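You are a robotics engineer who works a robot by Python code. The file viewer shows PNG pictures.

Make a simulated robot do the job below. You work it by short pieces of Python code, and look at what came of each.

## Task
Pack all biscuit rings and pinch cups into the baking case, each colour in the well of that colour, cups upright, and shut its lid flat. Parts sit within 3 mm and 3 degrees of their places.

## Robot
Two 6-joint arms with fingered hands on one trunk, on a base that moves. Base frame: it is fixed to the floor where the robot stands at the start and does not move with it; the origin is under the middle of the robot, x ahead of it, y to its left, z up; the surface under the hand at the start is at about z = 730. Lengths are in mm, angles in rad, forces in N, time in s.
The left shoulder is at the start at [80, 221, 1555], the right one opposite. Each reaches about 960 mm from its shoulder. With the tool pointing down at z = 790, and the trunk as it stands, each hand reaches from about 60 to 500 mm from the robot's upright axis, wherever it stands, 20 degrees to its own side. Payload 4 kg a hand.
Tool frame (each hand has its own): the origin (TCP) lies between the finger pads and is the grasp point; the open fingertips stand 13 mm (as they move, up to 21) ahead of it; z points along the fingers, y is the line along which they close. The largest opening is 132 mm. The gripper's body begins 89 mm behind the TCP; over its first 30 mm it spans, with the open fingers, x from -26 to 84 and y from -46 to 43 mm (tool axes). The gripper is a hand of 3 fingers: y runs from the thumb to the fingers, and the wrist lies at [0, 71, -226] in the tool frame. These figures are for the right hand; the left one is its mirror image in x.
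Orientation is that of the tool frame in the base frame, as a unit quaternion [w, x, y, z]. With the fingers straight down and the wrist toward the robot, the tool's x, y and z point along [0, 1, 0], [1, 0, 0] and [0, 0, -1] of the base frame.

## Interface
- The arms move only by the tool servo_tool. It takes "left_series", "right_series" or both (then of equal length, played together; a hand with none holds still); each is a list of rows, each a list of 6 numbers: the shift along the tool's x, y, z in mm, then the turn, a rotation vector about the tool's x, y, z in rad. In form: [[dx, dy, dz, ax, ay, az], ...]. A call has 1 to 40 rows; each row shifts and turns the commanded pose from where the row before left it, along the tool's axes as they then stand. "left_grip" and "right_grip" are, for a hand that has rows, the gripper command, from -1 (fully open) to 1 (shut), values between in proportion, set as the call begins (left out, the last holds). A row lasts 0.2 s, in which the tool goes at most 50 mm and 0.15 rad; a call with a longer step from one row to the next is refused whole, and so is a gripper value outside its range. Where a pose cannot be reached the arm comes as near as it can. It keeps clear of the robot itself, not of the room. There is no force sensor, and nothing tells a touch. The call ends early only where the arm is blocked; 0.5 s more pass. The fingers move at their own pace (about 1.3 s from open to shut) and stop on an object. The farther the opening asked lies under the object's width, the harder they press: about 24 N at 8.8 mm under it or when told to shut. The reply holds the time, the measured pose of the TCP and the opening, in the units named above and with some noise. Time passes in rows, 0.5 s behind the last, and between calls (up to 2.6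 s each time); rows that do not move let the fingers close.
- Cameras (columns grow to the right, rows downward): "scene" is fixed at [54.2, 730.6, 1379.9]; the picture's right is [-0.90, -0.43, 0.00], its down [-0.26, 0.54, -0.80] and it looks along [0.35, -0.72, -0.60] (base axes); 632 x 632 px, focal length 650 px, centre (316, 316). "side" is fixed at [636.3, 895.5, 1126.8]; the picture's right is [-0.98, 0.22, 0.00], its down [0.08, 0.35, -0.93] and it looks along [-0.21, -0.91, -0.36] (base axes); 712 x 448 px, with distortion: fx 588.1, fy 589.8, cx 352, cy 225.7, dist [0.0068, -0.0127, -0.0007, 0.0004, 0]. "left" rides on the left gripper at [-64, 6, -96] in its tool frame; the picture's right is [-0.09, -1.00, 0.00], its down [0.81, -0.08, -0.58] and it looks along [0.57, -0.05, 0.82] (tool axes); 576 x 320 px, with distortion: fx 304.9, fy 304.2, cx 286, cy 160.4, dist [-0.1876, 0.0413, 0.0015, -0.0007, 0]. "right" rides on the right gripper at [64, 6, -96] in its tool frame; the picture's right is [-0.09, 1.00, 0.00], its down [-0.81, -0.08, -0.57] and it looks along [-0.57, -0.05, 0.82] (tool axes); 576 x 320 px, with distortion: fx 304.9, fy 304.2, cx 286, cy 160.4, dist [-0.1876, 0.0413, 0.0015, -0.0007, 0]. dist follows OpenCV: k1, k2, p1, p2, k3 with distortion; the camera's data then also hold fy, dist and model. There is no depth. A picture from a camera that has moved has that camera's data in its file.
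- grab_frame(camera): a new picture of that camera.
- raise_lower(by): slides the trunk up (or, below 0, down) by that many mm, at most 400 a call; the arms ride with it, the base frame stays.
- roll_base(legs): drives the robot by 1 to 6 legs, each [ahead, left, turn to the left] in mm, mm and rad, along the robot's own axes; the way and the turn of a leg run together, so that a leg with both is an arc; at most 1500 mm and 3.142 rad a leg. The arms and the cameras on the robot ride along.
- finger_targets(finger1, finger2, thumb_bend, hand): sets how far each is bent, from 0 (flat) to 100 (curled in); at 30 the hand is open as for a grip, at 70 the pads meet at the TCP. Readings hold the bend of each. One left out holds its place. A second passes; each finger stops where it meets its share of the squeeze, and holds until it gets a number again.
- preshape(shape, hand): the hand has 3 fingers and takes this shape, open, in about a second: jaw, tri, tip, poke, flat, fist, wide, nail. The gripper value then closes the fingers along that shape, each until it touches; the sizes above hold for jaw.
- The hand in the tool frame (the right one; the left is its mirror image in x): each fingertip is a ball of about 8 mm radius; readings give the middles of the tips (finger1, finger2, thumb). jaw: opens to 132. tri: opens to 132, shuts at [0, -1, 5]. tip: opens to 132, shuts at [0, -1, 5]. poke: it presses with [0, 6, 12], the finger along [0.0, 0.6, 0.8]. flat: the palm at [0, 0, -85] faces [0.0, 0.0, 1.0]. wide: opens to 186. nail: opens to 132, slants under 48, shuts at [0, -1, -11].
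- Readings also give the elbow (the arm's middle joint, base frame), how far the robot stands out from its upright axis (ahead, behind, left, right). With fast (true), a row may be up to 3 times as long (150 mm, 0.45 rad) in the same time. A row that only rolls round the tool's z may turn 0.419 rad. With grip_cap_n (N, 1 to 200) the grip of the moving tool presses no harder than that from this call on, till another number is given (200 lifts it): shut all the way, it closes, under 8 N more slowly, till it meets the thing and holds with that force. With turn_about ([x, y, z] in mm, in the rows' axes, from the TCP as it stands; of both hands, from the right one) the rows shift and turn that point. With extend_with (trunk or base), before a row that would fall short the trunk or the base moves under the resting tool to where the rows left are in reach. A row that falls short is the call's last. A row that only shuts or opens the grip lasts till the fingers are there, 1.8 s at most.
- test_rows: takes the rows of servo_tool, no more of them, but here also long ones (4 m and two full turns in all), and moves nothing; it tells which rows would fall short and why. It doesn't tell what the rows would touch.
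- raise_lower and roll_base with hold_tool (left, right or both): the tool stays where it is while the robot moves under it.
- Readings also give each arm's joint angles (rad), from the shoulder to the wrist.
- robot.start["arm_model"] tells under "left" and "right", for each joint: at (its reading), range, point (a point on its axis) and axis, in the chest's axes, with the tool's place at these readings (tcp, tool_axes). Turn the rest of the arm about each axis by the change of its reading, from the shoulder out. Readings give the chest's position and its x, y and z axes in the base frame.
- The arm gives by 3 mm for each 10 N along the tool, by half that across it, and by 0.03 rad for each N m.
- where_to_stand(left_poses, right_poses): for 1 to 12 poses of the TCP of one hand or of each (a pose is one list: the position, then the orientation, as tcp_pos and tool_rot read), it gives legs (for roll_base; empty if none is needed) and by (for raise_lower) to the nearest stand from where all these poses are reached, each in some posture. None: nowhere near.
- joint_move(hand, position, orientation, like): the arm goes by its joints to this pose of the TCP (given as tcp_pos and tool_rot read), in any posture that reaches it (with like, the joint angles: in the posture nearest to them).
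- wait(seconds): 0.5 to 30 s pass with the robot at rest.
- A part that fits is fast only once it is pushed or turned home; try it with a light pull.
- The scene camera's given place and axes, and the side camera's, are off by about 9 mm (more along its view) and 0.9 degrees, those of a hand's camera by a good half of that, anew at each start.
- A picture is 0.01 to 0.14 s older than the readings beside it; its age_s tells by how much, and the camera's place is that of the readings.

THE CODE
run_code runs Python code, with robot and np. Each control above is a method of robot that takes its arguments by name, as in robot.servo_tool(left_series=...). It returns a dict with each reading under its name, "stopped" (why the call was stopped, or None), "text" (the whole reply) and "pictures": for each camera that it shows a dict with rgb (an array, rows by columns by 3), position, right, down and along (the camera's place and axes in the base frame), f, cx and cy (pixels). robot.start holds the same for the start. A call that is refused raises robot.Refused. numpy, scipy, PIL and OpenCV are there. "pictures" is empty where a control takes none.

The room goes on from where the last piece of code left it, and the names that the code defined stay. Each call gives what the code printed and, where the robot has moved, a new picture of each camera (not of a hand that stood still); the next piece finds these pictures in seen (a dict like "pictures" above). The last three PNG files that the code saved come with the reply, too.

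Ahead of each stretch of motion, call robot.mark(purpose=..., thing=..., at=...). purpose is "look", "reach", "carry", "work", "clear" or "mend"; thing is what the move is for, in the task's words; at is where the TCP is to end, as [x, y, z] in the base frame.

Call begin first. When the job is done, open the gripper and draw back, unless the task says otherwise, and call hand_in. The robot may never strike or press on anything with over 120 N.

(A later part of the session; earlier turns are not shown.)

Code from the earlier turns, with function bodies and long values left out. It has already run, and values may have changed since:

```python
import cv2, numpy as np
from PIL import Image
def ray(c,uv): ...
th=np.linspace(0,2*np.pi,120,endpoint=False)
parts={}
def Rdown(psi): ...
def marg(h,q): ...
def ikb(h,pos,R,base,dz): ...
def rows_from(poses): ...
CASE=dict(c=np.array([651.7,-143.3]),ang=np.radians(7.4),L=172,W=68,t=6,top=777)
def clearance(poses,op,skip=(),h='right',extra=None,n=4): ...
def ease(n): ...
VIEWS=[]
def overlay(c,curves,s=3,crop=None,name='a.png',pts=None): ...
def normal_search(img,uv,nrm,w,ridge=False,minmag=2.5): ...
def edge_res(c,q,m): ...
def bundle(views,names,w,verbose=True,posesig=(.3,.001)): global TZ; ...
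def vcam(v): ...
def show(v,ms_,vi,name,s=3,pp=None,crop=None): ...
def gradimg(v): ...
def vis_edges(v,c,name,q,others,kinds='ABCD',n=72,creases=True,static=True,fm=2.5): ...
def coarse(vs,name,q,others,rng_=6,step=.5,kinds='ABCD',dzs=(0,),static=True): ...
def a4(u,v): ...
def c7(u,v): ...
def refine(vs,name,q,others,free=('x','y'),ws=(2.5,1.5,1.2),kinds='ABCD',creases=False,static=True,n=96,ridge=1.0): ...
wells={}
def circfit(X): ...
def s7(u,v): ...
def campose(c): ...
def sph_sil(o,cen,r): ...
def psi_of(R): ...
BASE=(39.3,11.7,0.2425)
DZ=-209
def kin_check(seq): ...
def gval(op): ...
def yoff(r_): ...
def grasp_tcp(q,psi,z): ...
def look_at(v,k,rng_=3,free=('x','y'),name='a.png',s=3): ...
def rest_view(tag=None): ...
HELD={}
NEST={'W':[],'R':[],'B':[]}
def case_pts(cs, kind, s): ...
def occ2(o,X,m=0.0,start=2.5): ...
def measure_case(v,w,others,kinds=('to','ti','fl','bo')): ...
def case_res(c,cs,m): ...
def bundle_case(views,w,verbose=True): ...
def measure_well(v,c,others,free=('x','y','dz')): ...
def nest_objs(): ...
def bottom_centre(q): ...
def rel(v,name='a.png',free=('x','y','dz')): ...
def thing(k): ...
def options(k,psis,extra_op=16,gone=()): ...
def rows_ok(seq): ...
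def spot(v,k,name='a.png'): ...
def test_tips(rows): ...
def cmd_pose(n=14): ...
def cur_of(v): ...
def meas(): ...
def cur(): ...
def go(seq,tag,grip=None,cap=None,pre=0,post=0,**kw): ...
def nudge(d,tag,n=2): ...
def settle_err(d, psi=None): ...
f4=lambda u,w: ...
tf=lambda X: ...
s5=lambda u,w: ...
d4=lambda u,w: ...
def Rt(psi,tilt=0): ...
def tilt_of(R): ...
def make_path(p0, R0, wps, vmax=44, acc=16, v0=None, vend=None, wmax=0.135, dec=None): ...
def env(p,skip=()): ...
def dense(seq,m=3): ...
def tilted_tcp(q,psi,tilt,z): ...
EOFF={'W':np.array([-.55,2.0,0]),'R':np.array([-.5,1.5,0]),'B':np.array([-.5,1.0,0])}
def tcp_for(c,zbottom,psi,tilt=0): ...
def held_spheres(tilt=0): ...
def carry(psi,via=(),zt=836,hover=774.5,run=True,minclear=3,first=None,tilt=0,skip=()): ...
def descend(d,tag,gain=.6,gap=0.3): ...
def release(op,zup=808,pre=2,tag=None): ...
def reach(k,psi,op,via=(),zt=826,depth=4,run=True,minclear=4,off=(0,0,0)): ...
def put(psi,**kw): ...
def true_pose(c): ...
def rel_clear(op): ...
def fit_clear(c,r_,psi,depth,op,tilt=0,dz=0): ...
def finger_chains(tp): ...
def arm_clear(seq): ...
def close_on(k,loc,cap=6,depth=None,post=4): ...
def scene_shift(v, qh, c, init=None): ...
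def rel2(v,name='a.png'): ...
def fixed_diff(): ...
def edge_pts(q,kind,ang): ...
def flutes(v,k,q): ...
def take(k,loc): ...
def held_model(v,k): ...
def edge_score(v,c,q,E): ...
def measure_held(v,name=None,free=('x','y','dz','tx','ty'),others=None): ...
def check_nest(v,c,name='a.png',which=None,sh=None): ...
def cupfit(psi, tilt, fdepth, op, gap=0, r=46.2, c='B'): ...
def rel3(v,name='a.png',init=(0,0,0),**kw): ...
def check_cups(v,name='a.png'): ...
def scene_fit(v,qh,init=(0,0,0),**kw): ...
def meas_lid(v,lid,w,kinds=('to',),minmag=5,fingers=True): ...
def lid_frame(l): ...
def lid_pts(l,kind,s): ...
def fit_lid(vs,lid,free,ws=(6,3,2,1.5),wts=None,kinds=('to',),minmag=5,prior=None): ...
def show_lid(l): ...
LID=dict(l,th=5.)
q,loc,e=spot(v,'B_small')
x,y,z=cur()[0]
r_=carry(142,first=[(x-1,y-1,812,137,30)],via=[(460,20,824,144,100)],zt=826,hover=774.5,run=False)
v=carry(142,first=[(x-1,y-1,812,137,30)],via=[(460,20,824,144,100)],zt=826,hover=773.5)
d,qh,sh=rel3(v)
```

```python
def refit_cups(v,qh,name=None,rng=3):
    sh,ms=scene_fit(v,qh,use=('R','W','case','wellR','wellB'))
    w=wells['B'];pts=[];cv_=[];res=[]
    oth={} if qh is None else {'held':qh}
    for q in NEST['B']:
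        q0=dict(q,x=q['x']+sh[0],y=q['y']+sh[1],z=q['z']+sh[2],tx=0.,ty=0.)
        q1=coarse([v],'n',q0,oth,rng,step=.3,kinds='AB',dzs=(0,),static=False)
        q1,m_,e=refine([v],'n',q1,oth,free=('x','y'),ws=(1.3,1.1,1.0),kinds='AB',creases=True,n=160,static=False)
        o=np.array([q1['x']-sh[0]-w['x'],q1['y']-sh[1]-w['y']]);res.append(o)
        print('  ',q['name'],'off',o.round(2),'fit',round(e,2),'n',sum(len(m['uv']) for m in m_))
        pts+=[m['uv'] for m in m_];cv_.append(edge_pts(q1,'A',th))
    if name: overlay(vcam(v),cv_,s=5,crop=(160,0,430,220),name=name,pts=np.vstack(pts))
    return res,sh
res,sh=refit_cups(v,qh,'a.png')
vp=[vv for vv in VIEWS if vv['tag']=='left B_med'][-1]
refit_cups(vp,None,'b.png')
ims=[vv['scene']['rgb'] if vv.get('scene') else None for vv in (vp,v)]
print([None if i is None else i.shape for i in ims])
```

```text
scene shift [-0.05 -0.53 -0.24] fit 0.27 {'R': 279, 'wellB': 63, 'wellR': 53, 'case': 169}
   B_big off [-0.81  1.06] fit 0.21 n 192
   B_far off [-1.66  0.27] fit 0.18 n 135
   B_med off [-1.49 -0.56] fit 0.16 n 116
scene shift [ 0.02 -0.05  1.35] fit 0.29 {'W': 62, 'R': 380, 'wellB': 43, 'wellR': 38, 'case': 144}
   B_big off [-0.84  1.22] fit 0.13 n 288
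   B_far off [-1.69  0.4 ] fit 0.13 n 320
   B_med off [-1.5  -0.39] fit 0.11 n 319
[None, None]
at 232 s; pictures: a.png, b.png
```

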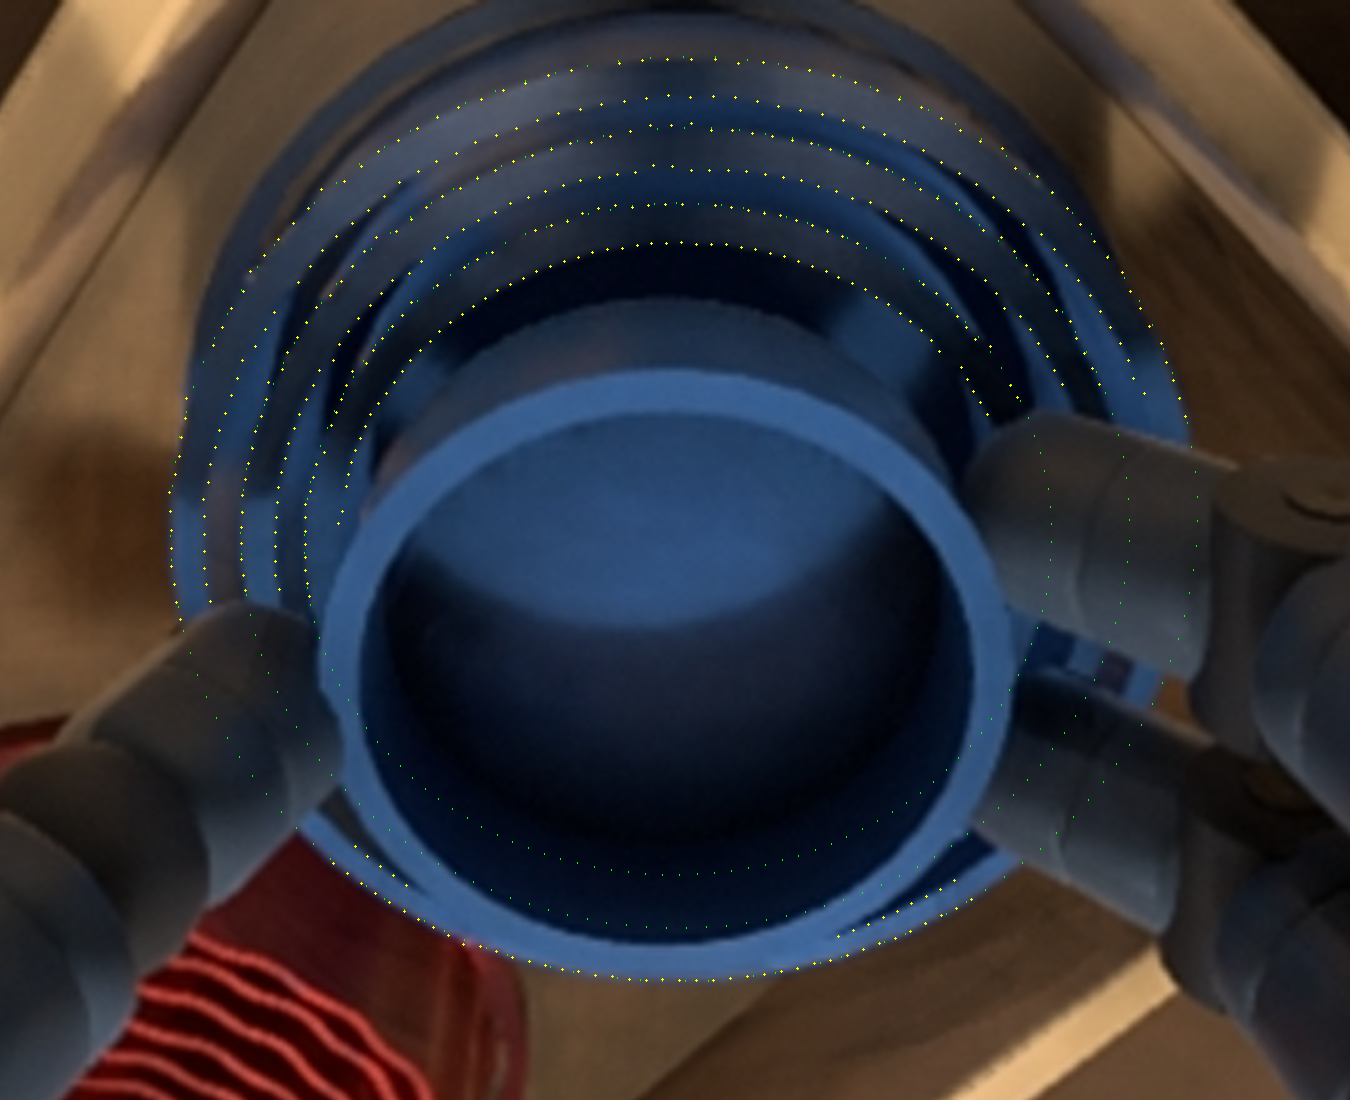

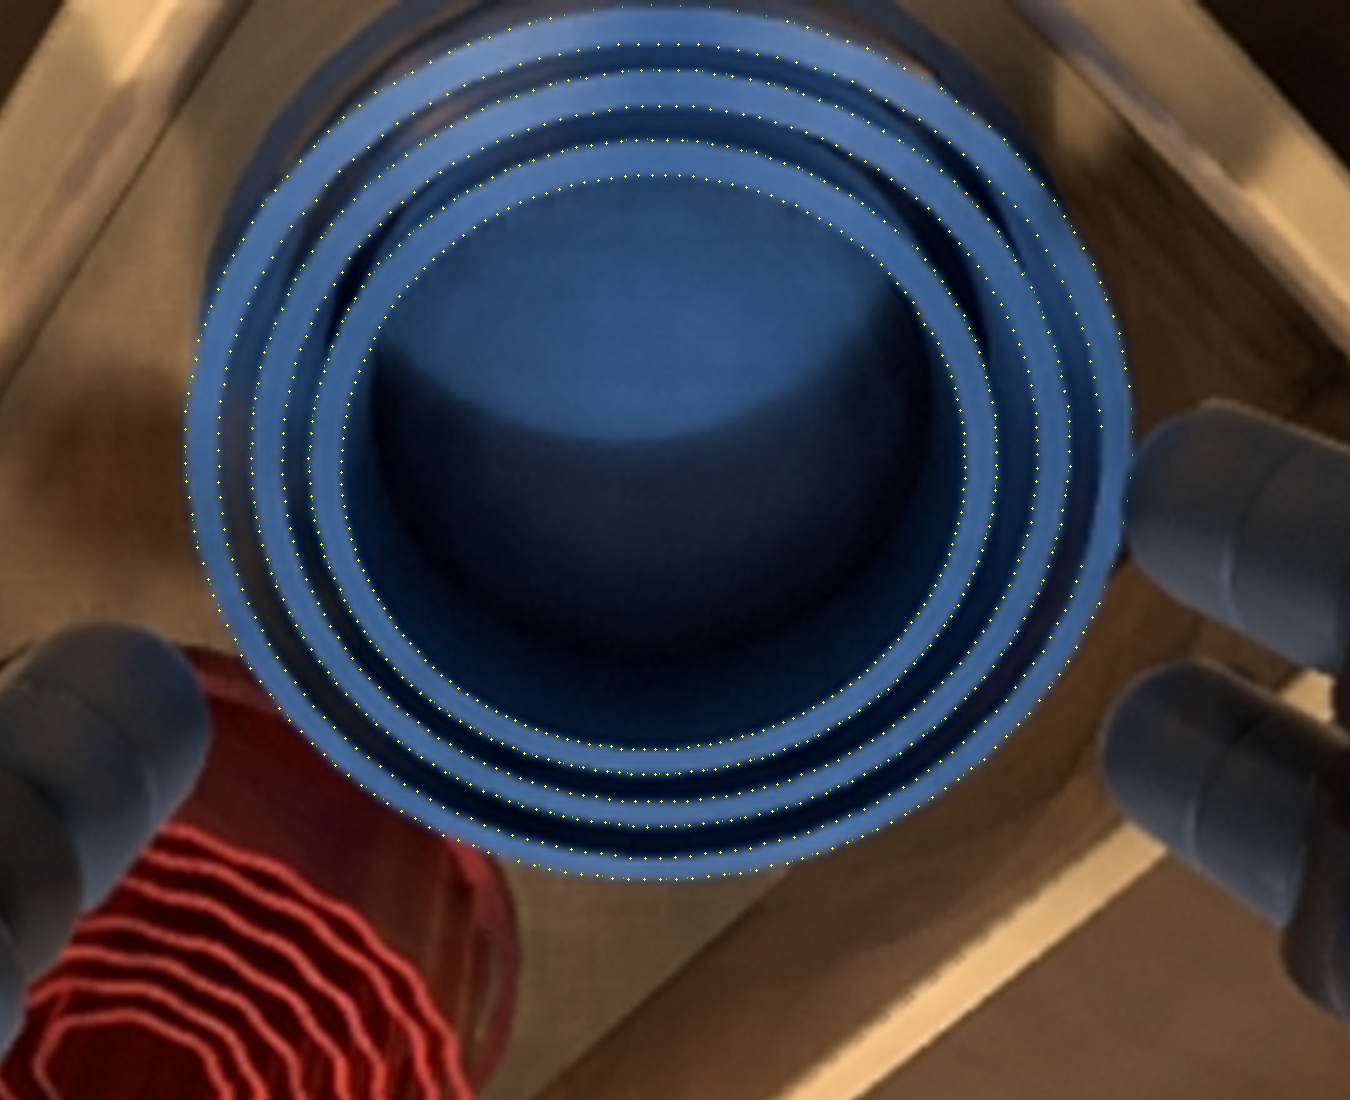

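```python
w=wells['B']
for q,o in zip(NEST['B'],((-0.82,1.13),(-1.67,0.33),(-1.5,-0.47))): q.update(x=w['x']+o[0],y=w['y']+o[1],z=769.05)
v=nudge(np.array([0.,0.9,-5.4]),'down B_small',n=2)
d,qh,sh=rel3(v)
```

```text
[down B_small] rows 2 cmd [ 547.  -155.3  787.1] cam-cmd [-1.1 -0.7  0.1] read-cmd [ 0.3 -0.7  0.3] rot [-0.   0.3 -0. ] open 48.0 base [39.5, 11.8, 0.241] chest 1344.9 t 232.6
held B_small rim [ 544.6 -155.2  787.2] tilt deg [ 1.3 -1.1] in tool [0.2 1.5 0.1] fit 0.11 n 252
scene shift [-0.99  0.48  0.42] fit 0.23 {'W': 6, 'R': 308, 'B': 422, 'wellB': 47, 'wellR': 34, 'case': 154}
to go (bottom) [ -0.3  -0.1 -17.7]  rim [0.1 0.3]
at 233 s; pictures: scene, right, side, a.png
```

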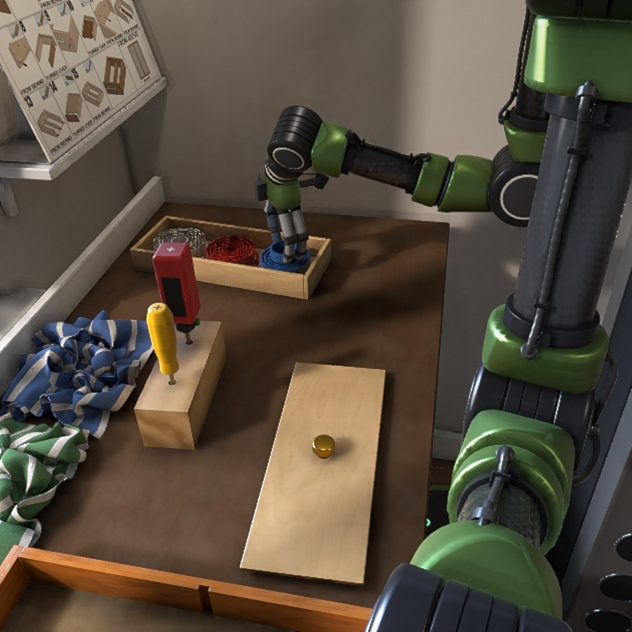

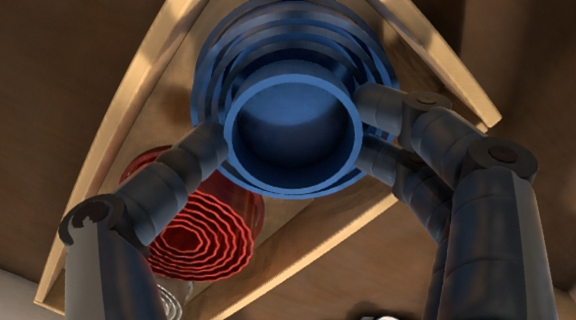

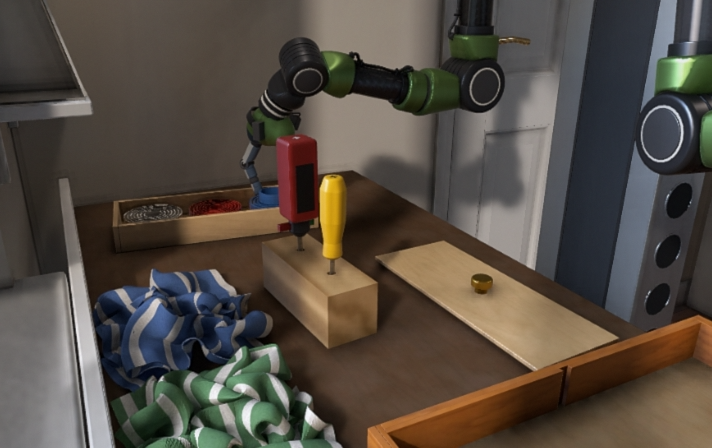

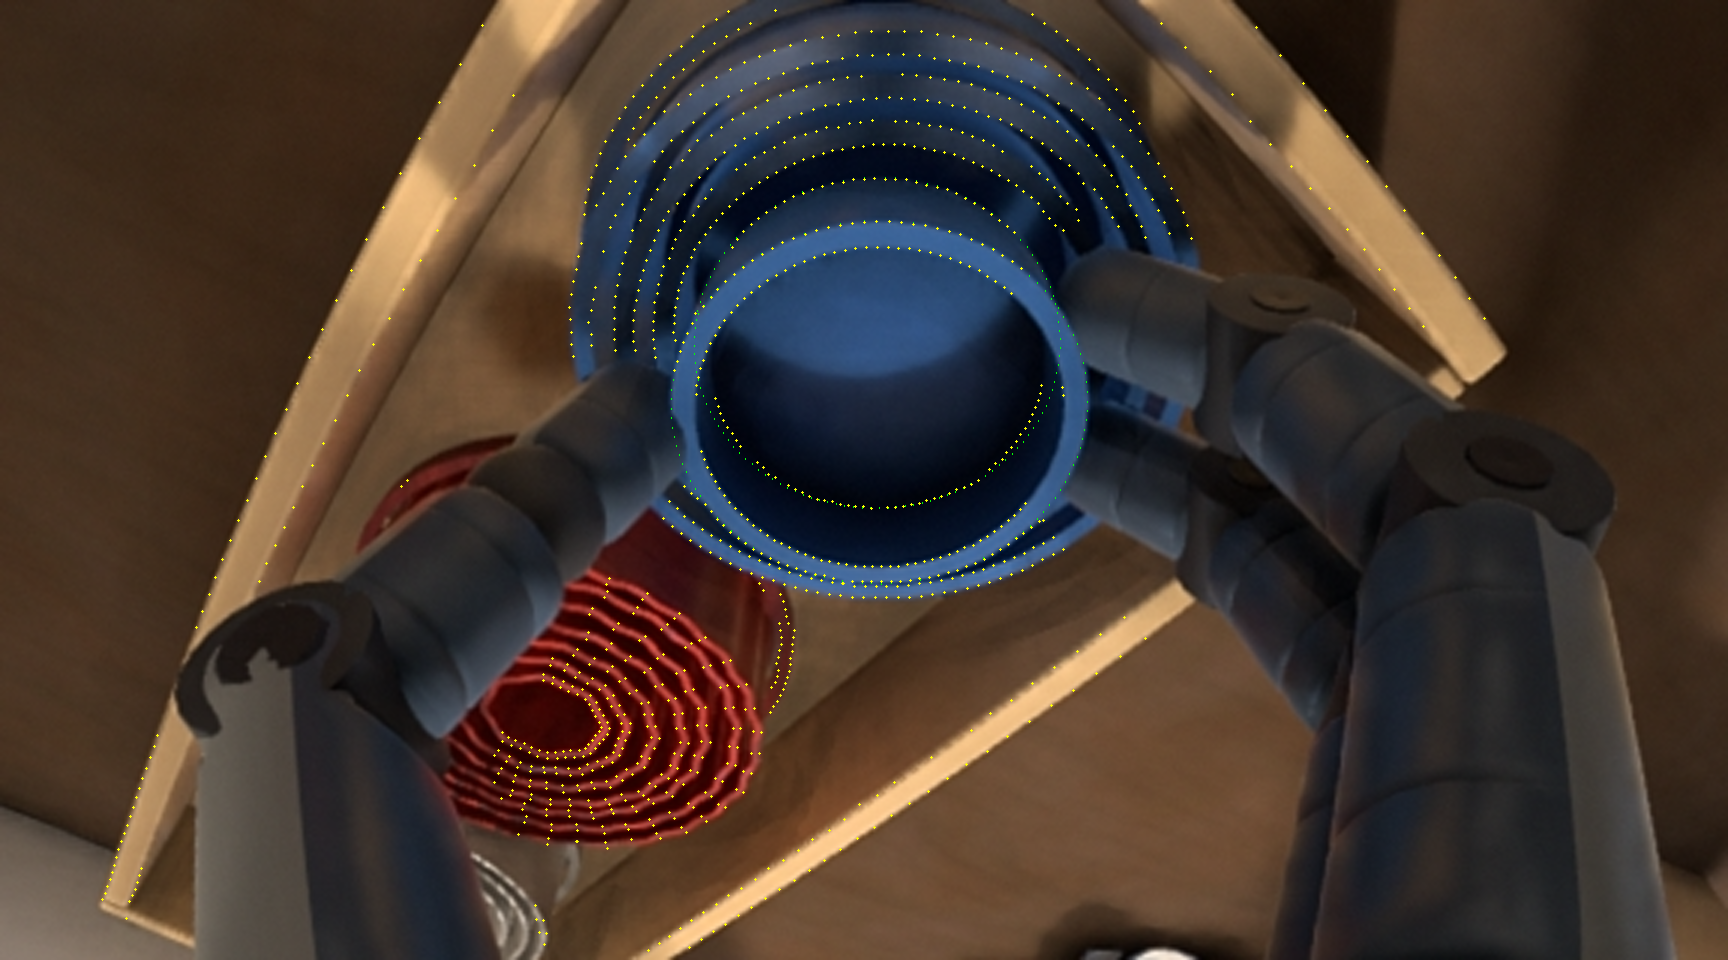

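```python
v=nudge(np.array([-0.1,0.,-2.0]),'low B_small',n=1)
d,qh,sh=rel3(v,name=None)
if np.hypot(*d[:2])<1.3 and -17.2<d[2]<-14.3:
    v=release(58,zup=808)
    NEST['B'][-1]['zi']=NEST['B'][-1]['zb']+4.2; NEST['B'][-1]['z']=769.05
    res,sh=refit_cups(v,None,'a.png',rng=3.5)
```

```text
[low B_small] rows 1 cmd [ 546.9 -155.3  785.1] cam-cmd [-1.  -0.   0.8] read-cmd [-2.   0.   0.8] rot [-0.3  0.7  0.9] open 48.0 base [39.5, 11.8, 0.241] chest 1344.9 t 233.3
held B_small rim [ 544.5 -154.6  785.9] tilt deg [ 1.3 -1.3] in tool [0.2 1.5 0.1] fit 0.12 n 255
scene shift [-0.59  0.59  0.92] fit 0.23 {'R': 284, 'B': 421, 'wellB': 47, 'wellR': 33, 'case': 168}
to go (bottom) [  0.1  -0.6 -15.9]  rim [ 0.5 -0.2]
[left B_small] rows 5 cmd [ 546.9 -155.3  808. ] cam-cmd [-1.3 -0.9 -0.8] read-cmd [ 1.8  0.3 -0.1] rot [-1.6 -0.7  0.9] open 58.9 base [39.5, 11.8, 0.241] chest 1344.9 t 235.7
scene shift [-1.25 -1.52 -0.2 ] fit 0.27 {'W': 72, 'R': 306, 'wellB': 39, 'wellR': 82, 'case': 158}
   B_big off [-0.89  1.08] fit 0.14 n 257
   B_far off [-1.69  0.29] fit 0.13 n 288
   B_med off [-1.47 -0.5 ] fit 0.11 n 310
   B_small off [1.15 0.66] fit 0.09 n 320
at 236 s; pictures: scene, right, side, a.png
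```

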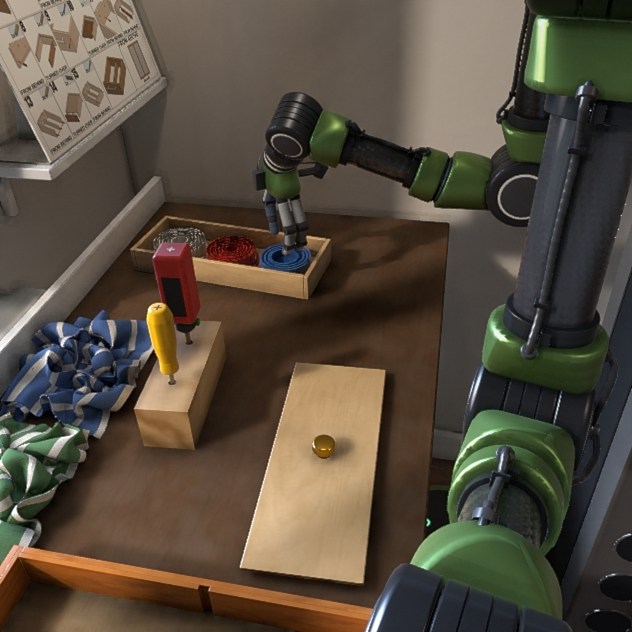

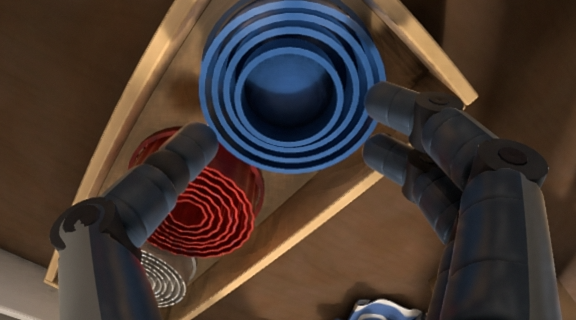

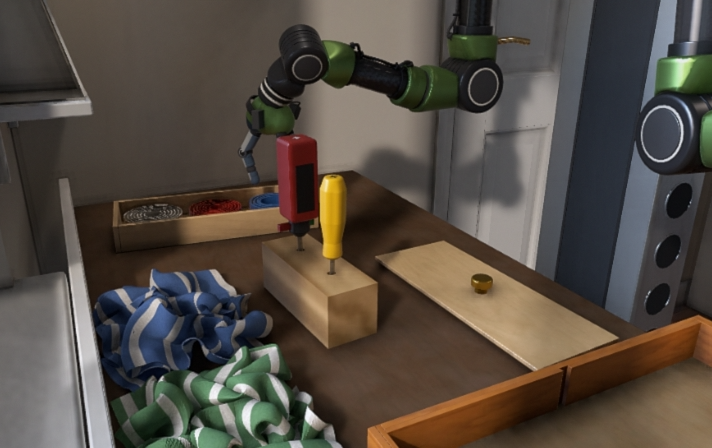

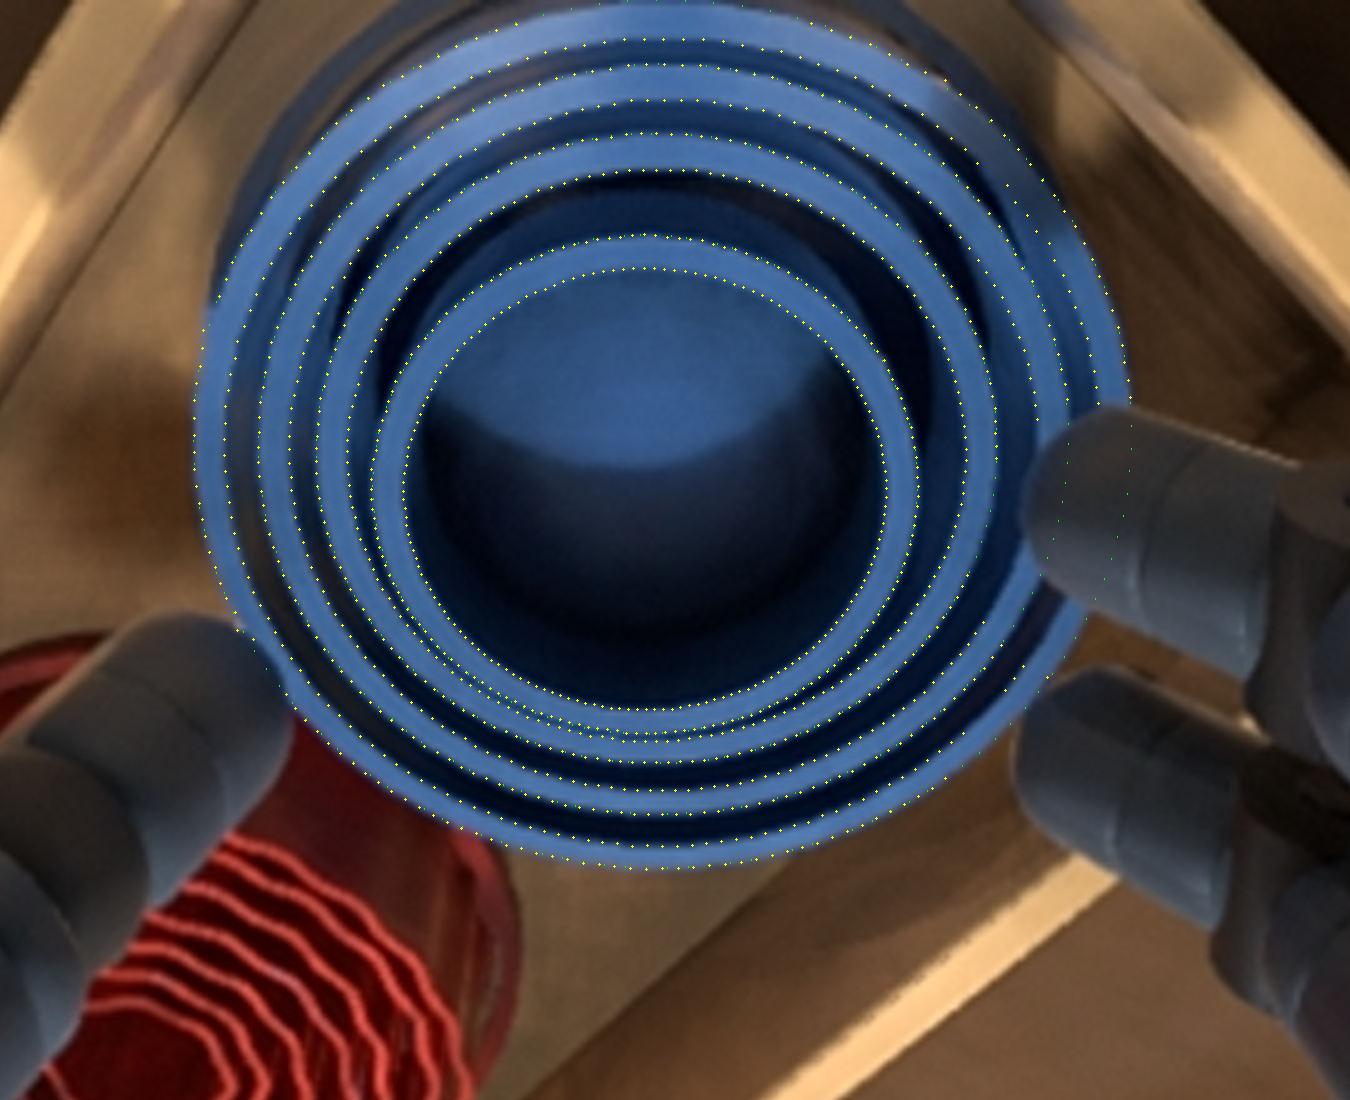

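```python
w=wells['B']
for q,o in zip(NEST['B'],res): q.update(x=w['x']+o[0],y=w['y']+o[1],z=769.05)
ims=[robot.grab_frame(camera='right')['pictures']['right'] for _ in range(4)]
vv=dict(v,cam=dict(v['cam'],rgb=np.mean([i['rgb'] for i in ims],axis=0).round().astype(np.uint8)))
out=[]
for q in NEST['B']:
    q0=dict(q,x=q['x']+sh[0],y=q['y']+sh[1],z=q['z']+sh[2],tx=0.,ty=0.)
    q1=coarse([vv],'n',q0,{},1,step=.25,kinds='AB',dzs=(0,),static=False)
    q1,m_,e=refine([vv],'n',q1,{},free=('x','y','r','t'),ws=(1.3,1.1,1.0),kinds='AB',creases=True,n=240,static=False)
    q2,m2,e2=refine([vv],'n',q1,{},free=('x','y','r','t','tx','ty'),ws=(1.0,1.0),kinds='AB',creases=True,n=240,static=False)
    o=np.array([q1['x']-sh[0]-w['x'],q1['y']-sh[1]-w['y']]);out.append(o)
    print(q['name'],o.round(2),'r',round(q1['r'],3),'t',round(q1['t'],2),'mid r',round(q1['r']-q1['t']/2,3),'fit',round(e,3),'tilt',np.degrees([q2['tx'],q2['ty']]).round(2))
print('neighbours',[round(float(np.linalg.norm(out[i+1]-out[i])),2) for i in range(3)])
print('white',[(round(float(q['x']-wells['W']['x']),1),round(float(q['y']-wells['W']['y']),1)) for q in NEST['W']])
print(parts)
```

```text
B_big [-0.89  1.05] r 46.44 t 3.18 mid r 44.852 fit 0.121 tilt [-0.23 -0.15]
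B_far [-1.69  0.29] r 39.922 t 3.15 mid r 38.347 fit 0.122 tilt [-0.26 -0.13]
B_med [-1.47 -0.5 ] r 33.477 t 3.15 mid r 31.903 fit 0.111 tilt [-0.33 -0.38]
B_small [1.15 0.65] r 26.949 t 3.12 mid r 25.389 fit 0.094 tilt [-0.26  0.42]
neighbours [1.1, 0.81, 2.87]
white [(-0.4, -0.6), (0.0, 0.4), (-0.2, 0.7), (0.1, -0.6), (-0.1, 0.2), (-0.4, 0.4), (0.0, 0.2)]
{}
at 236 s; pictures: none, as the robot has not moved
```

```python
def avg(cam,n=4):
    ims=[robot.grab_frame(camera=cam)['pictures'][cam] for _ in range(n)]
    return dict(ims[0],rgb=np.mean([i['rgb'] for i in ims],axis=0).round().astype(np.uint8))
VS=dict(tag='sc',cam=avg('scene'),key='scene'); VD=dict(tag='sd',cam=avg('side'),key='side')
K=dict(x=LID['x'],y=LID['y'],r=12.5,zt=761.5,zb=751.5,rs=7.)
def circ(x,y,z,r): return np.c_[x+r*np.cos(th),y+r*np.sin(th),np.full(len(th),z)]
for vv,nm,crop in((VS,'a.png',(303,425,345,470)),(VD,'b.png',(460,262,505,305))):
    overlay(vcam(vv),[circ(K['x'],K['y'],K['zt'],K['r']),circ(K['x'],K['y'],K['zb'],K['r']),circ(K['x'],K['y'],LID['z'],K['rs'])],s=20,crop=crop,name=nm)
print('psi:      ',*[f'{p:5d}' for p in range(100,260,10)])
for (x,y,z) in ((296,220,760),(296,220,830),(310,150,835),(330,80,835),(360,20,835),(400,-40,835),(450,-80,835),(520,-110,835),(590,-130,835),(652,-142,835),(652,-142,800)):
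    row=[]
    for ps in range(100,260,10):
        s=ikb('right',np.array([x,y,z],float),Rdown(ps),BASE,DZ)
        row.append('    -' if s is None else f"{marg('right',s[0]).min():5.2f}")
    print(f'{x:3d},{y:4d},{z}',*row)
r=VIEWS[-1]['r']; print({k:x for k,x in r.items() if 'stand' in k or 'elbow' in k or 'out' in k})
```

```text
psi:         100   110   120   130   140   150   160   170   180   190   200   210   220   230   240   250
296, 220,760 -0.26 -0.21 -0.15 -0.07  0.01  0.11  0.21  0.31  0.42  0.53  0.63  0.72  0.58  0.38  0.16 -0.08
296, 220,830 -0.45 -0.39 -0.31 -0.23 -0.14 -0.04  0.06  0.16  0.26  0.37  0.46  0.56  0.50  0.31  0.12 -0.09
310, 150,835 -0.48 -0.41 -0.33 -0.24 -0.14 -0.04  0.06  0.17  0.28  0.38  0.48  0.45  0.41  0.22  0.01 -0.08
330,  80,835 -0.45 -0.37 -0.28 -0.18 -0.08  0.02  0.13  0.24  0.36  0.36  0.33  0.31  0.27  0.05 -0.11  0.12
360,  20,835 -0.37 -0.28 -0.18 -0.08  0.03  0.14  0.26  0.31  0.29  0.27  0.25  0.24  0.02 -0.06  0.17  0.25
400, -40,835 -0.23 -0.13 -0.03  0.08  0.20  0.31  0.28  0.26  0.25  0.23  0.15 -0.09  0.05  0.23  0.24  0.26
450, -80,835 -0.11 -0.00  0.11  0.22  0.33  0.34  0.32  0.30  0.28  0.10 -0.13  0.08  0.28  0.30  0.31  0.34
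520,-110,835  0.01  0.11  0.22  0.33  0.43  0.46  0.43  0.31  0.11 -0.10  0.03  0.24  0.43  0.45  0.47  0.37
590,-130,835  0.10  0.20  0.30  0.40  0.50  0.57  0.40  0.21  0.01 -0.09  0.12  0.31  0.49  0.54  0.45  0.35
652,-142,835  0.17  0.27  0.37  0.47  0.56  0.53  0.35  0.16 -0.04 -0.04  0.16  0.35  0.53  0.56  0.47  0.37
652,-142,800  0.25  0.35  0.45  0.55  0.64  0.58  0.39  0.18 -0.03 -0.03  0.18  0.39  0.58  0.64  0.55  0.45
{'left_elbow': [63.3, 283.2, 967.8], 'right_elbow': [161.3, -188.4, 968.3], "right joints allow a turn about the tool's z of": [0.873, -0.524], 'stands out': [507.0, 290.0, 766.0, 345.0]}
at 236 s; pictures: a.png, b.png
```

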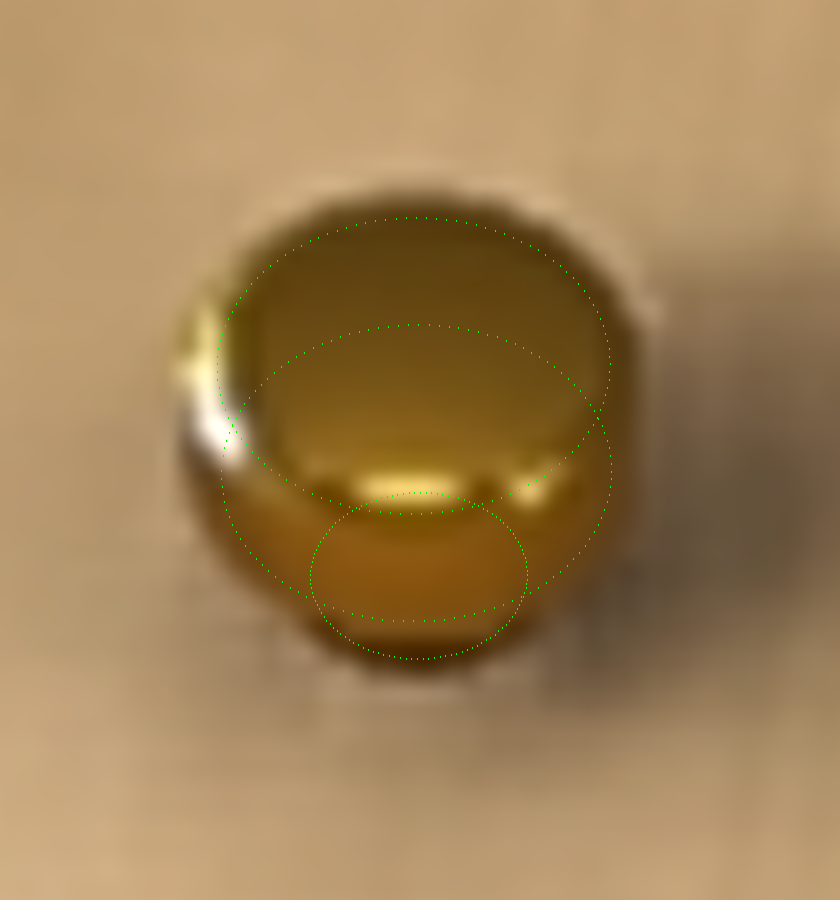

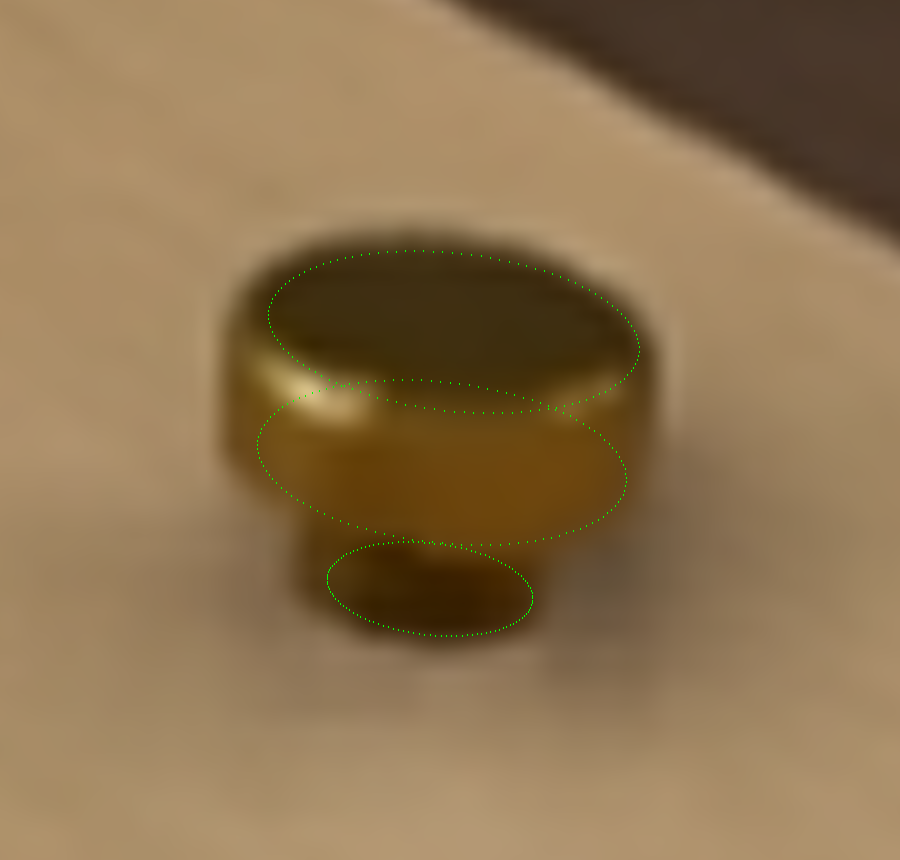

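```python
KN=dict(r=14.7,zt=762.5,zb=751.5)
PSP=215.
def lid_spheres(lid,p,R):
    # lid as spheres in the tool frame
    g=[[a_,b_,c_] for a_ in np.linspace(-170,170,25) for b_ in np.linspace(-64.5,64.5,7) for c_ in (-2.5,)]+[[a_,b_,-8.5] for a_ in np.linspace(-161,161,21) for b_ in np.linspace(-56,56,5)]
    X=np.array(g)@lid_frame(lid).T+[lid['x'],lid['y'],lid['z']]
    return np.c_[(X-p)@R,np.full(len(X),3.)]
p0,R0=cur()
Rp=Rdown(PSP)
gk=np.array([LID['x'],LID['y'],761.3])-Rp@np.array([0,2.5,0])
wps=[(440,-75,822,166,120),(335,70,822,200,120),(gk[0],gk[1],818,PSP,30),(*gk,PSP)]
seqR=make_path(p0,R0,wps,vend=(11,14),dec=12)
print('reach',len(seqR),kin_check(seqR),clearance(dense(seqR),56,skip=['lid']),arm_clear(seqR))
try: rows_ok(seqR);print('rows ok')
except Exception as ex: print('ERR',ex)
LS=lid_spheres(LID,gk,Rp)
PSE=PSP-(np.degrees(LID['ang'])-np.degrees(CASE['ang']))
ge=np.array([*CASE['c'],0])-Rdown(PSE)@np.array([0,2.5,0])
def lidpath(zt,vias,zend):
    return [(gk[0],gk[1],zt-15,PSP,30)]+[(x,y,zt,ps,120) for x,y,ps in vias]+[(ge[0],ge[1],zt-4,PSE,20),(ge[0],ge[1],zend,PSE)]
for vias in ([(325,60,206),(410,-90,170),(540,-150,135)],[(320,50,206),(390,-95,175),(520,-150,138)],[(330,70,205),(420,-70,168),(550,-135,133)]):
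    sq=make_path(gk,Rp,lidpath(850,vias,822),vmax=36,acc=10,dec=9,v0=(8,8),vend=(6,10),wmax=.11)
    print(len(sq),kin_check(sq),clearance(dense(sq[3:]),24,skip=['lid'],extra=LS,n=6),arm_clear(sq))
    P=np.vstack([p+LS[:,:3]@R.T for p,R in dense(sq)]);print('   nearest to the robot axis',np.hypot(*(P[:,:2]-BASE[:2]).T).min().round(), 'start',np.hypot(*((gk+LS[:,:3]@Rp.T)[:,:2]-BASE[:2]).T).min().round())
print(PSE,ge)
```

```text
reach 17 joint margin 0.31, max joint step 0.14, min elbow bend 1.76 [('table', (16.1, 48)), ('case', (19.3, 5)), ('block', (105.0, 48)), ('redtool', (119.5, 26))] [('leftelbow', 66, 16), ('lid', 173, 16), ('table', 178, 13)]
rows ok
27 joint margin 0.18, max joint step 0.12, min elbow bend 1.61 [('case', (15.0, 69)), ('block', (28.9, 29)), ('table', (38.7, 0)), ('redtool', (41.0, 26)), ('tray', (41.9, 0)), ('rail', (51.9, 69))] [('leftelbow', 66, 0), ('shelf', 153, 26), ('table', 173, 21)]
   nearest to the robot axis 224.0 start 240.0
28 joint margin 0.15, max joint step 0.12, min elbow bend 1.61 [('case', (15.0, 72)), ('table', (37.1, 0)), ('block', (40.1, 30)), ('tray', (41.9, 0)), ('rail', (51.9, 72)), ('redtool', (58.5, 28))] [('leftelbow', 66, 0), ('shelf', 153, 27), ('wall', 167, 10)]
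   nearest to the robot axis 219.0 start 240.0
27 joint margin 0.22, max joint step 0.11, min elbow bend 1.61 [('case', (15.0, 69)), ('block', (19.7, 29)), ('redtool', (23.3, 26)), ('table', (37.3, 0)), ('tray', (41.9, 0)), ('rail', (51.9, 69))] [('leftelbow', 66, 0), ('shelf', 153, 26), ('table', 173, 20)]
   nearest to the robot axis 228.0 start 240.0
115.72063864142262 [ 652.91492771 -144.18431615    0.        ]
at 236 s; pictures: scene, side
```

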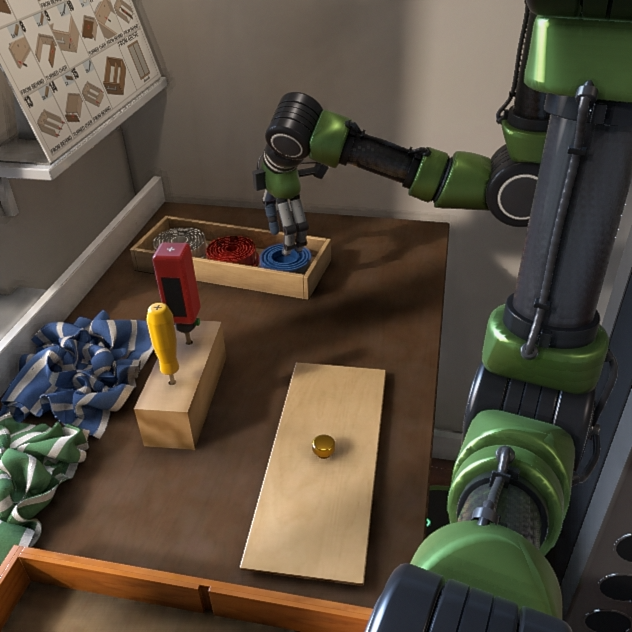

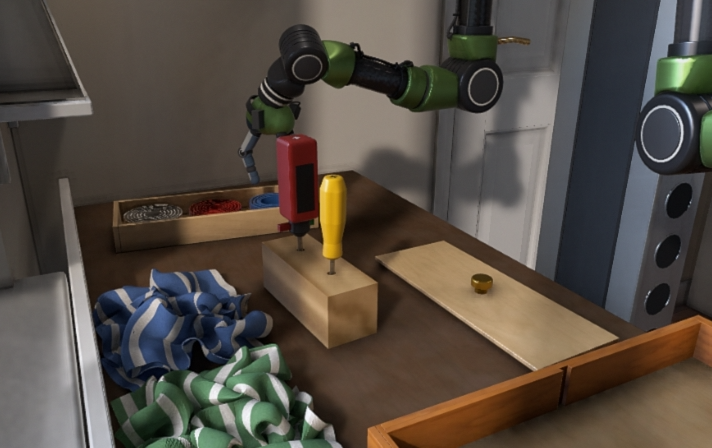

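```python
VIAS=[(325,60,206),(405,-90,171),(535,-150,136)]
sq=make_path(gk,Rp,lidpath(850,VIAS,822),vmax=36,acc=10,dec=9,v0=(8,8),vend=(6,10),wmax=.11)
chain=seqR[::2]+[seqR[-1]]+sq[1:]+[(np.array([ge[0],ge[1],800]),Rdown(PSE))]
chain=[c for i,c in enumerate(chain) if i==0 or np.linalg.norm(c[0]-chain[i-1][0])>.01]
print(len(chain))
rows=np.round(rows_from(chain),5).tolist()
print(robot.test_rows(right_series=rows)['text'][:600])
c=vcam(VD)
for px in ((607,250),(640,250),(600,320),(632,330),(648,140)):
    o=c['position'];dv=ray(c,px); dv=dv[1] if isinstance(dv,tuple) else dv
    print(px,[ (o+dv*(yy-o[1])/dv[1]).round().tolist() for yy in (-100,0,100)])
```

```text
36
every row is in reach
right fingertips at the last pose, as now bent (base frame): [[626.0, -115.0, 796.0], [647.0, -104.0, 796.0], [669.0, -178.0, 797.0]]
Traceback (most recent call last):
  File "code151", line 11, in <module>
    print(px,[ (o+dv*(yy-o[1])/dv[1]).round().tolist() for yy in (-100,0,100)])
                               ~~^^^
IndexError: index 1 is out of bounds for axis 0 with size 1
at 236 s; pictures: scene, side
```

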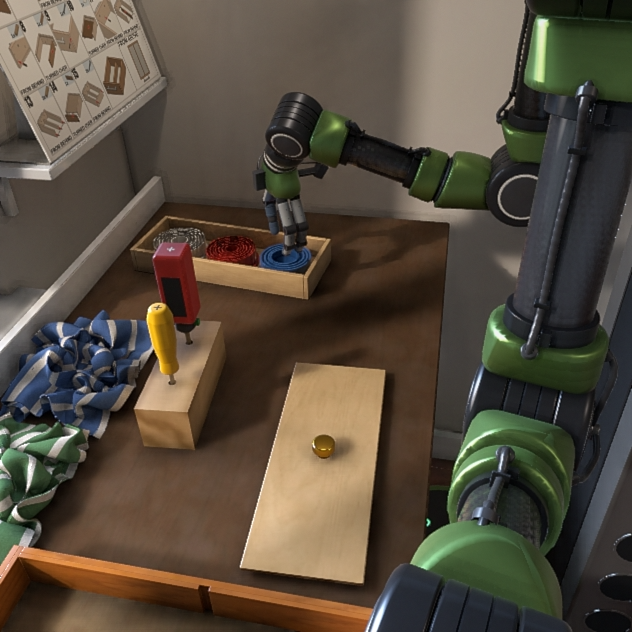

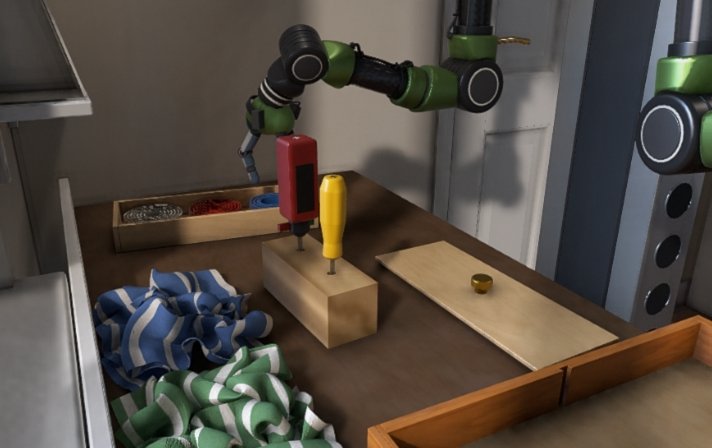

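```python
c=vcam(VD)
for px in ((640,250),(632,330),(655,180),(560,250)):
    o=c['position'];dv=np.ravel(ray(c,px))
    print(px,[ (o+dv*(yy-o[1])/dv[1]).round().tolist() for yy in (-100,0,100)])
im=VS['cam']['rgb']
g=lambda a_:(255*(a_/255.)**.7).astype(np.uint8)
Image.fromarray(cv2.resize(g(im[170:632,0:470]),None,fx=3,fy=3,interpolation=cv2.INTER_CUBIC)).save('a.png')
Image.fromarray(cv2.resize(g(VD['cam']['rgb'][150:448,40:712]),None,fx=2.5,fy=2.5,interpolation=cv2.INTER_CUBIC)).save('b.png')
```

```text
(640, 250) [[-224.0, -100.0, 618.0], [-138.0, 0.0, 669.0], [-52.0, 100.0, 720.0]]
(632, 330) [[-244.0, -100.0, 419.0], [-156.0, 0.0, 490.0], [-68.0, 100.0, 560.0]]
(655, 180) [[-227.0, -100.0, 774.0], [-141.0, 0.0, 809.0], [-54.0, 100.0, 844.0]]
(560, 250) [[-32.0, -100.0, 636.0], [35.0, 0.0, 685.0], [102.0, 100.0, 734.0]]
at 236 s; pictures: a.png, b.png
```

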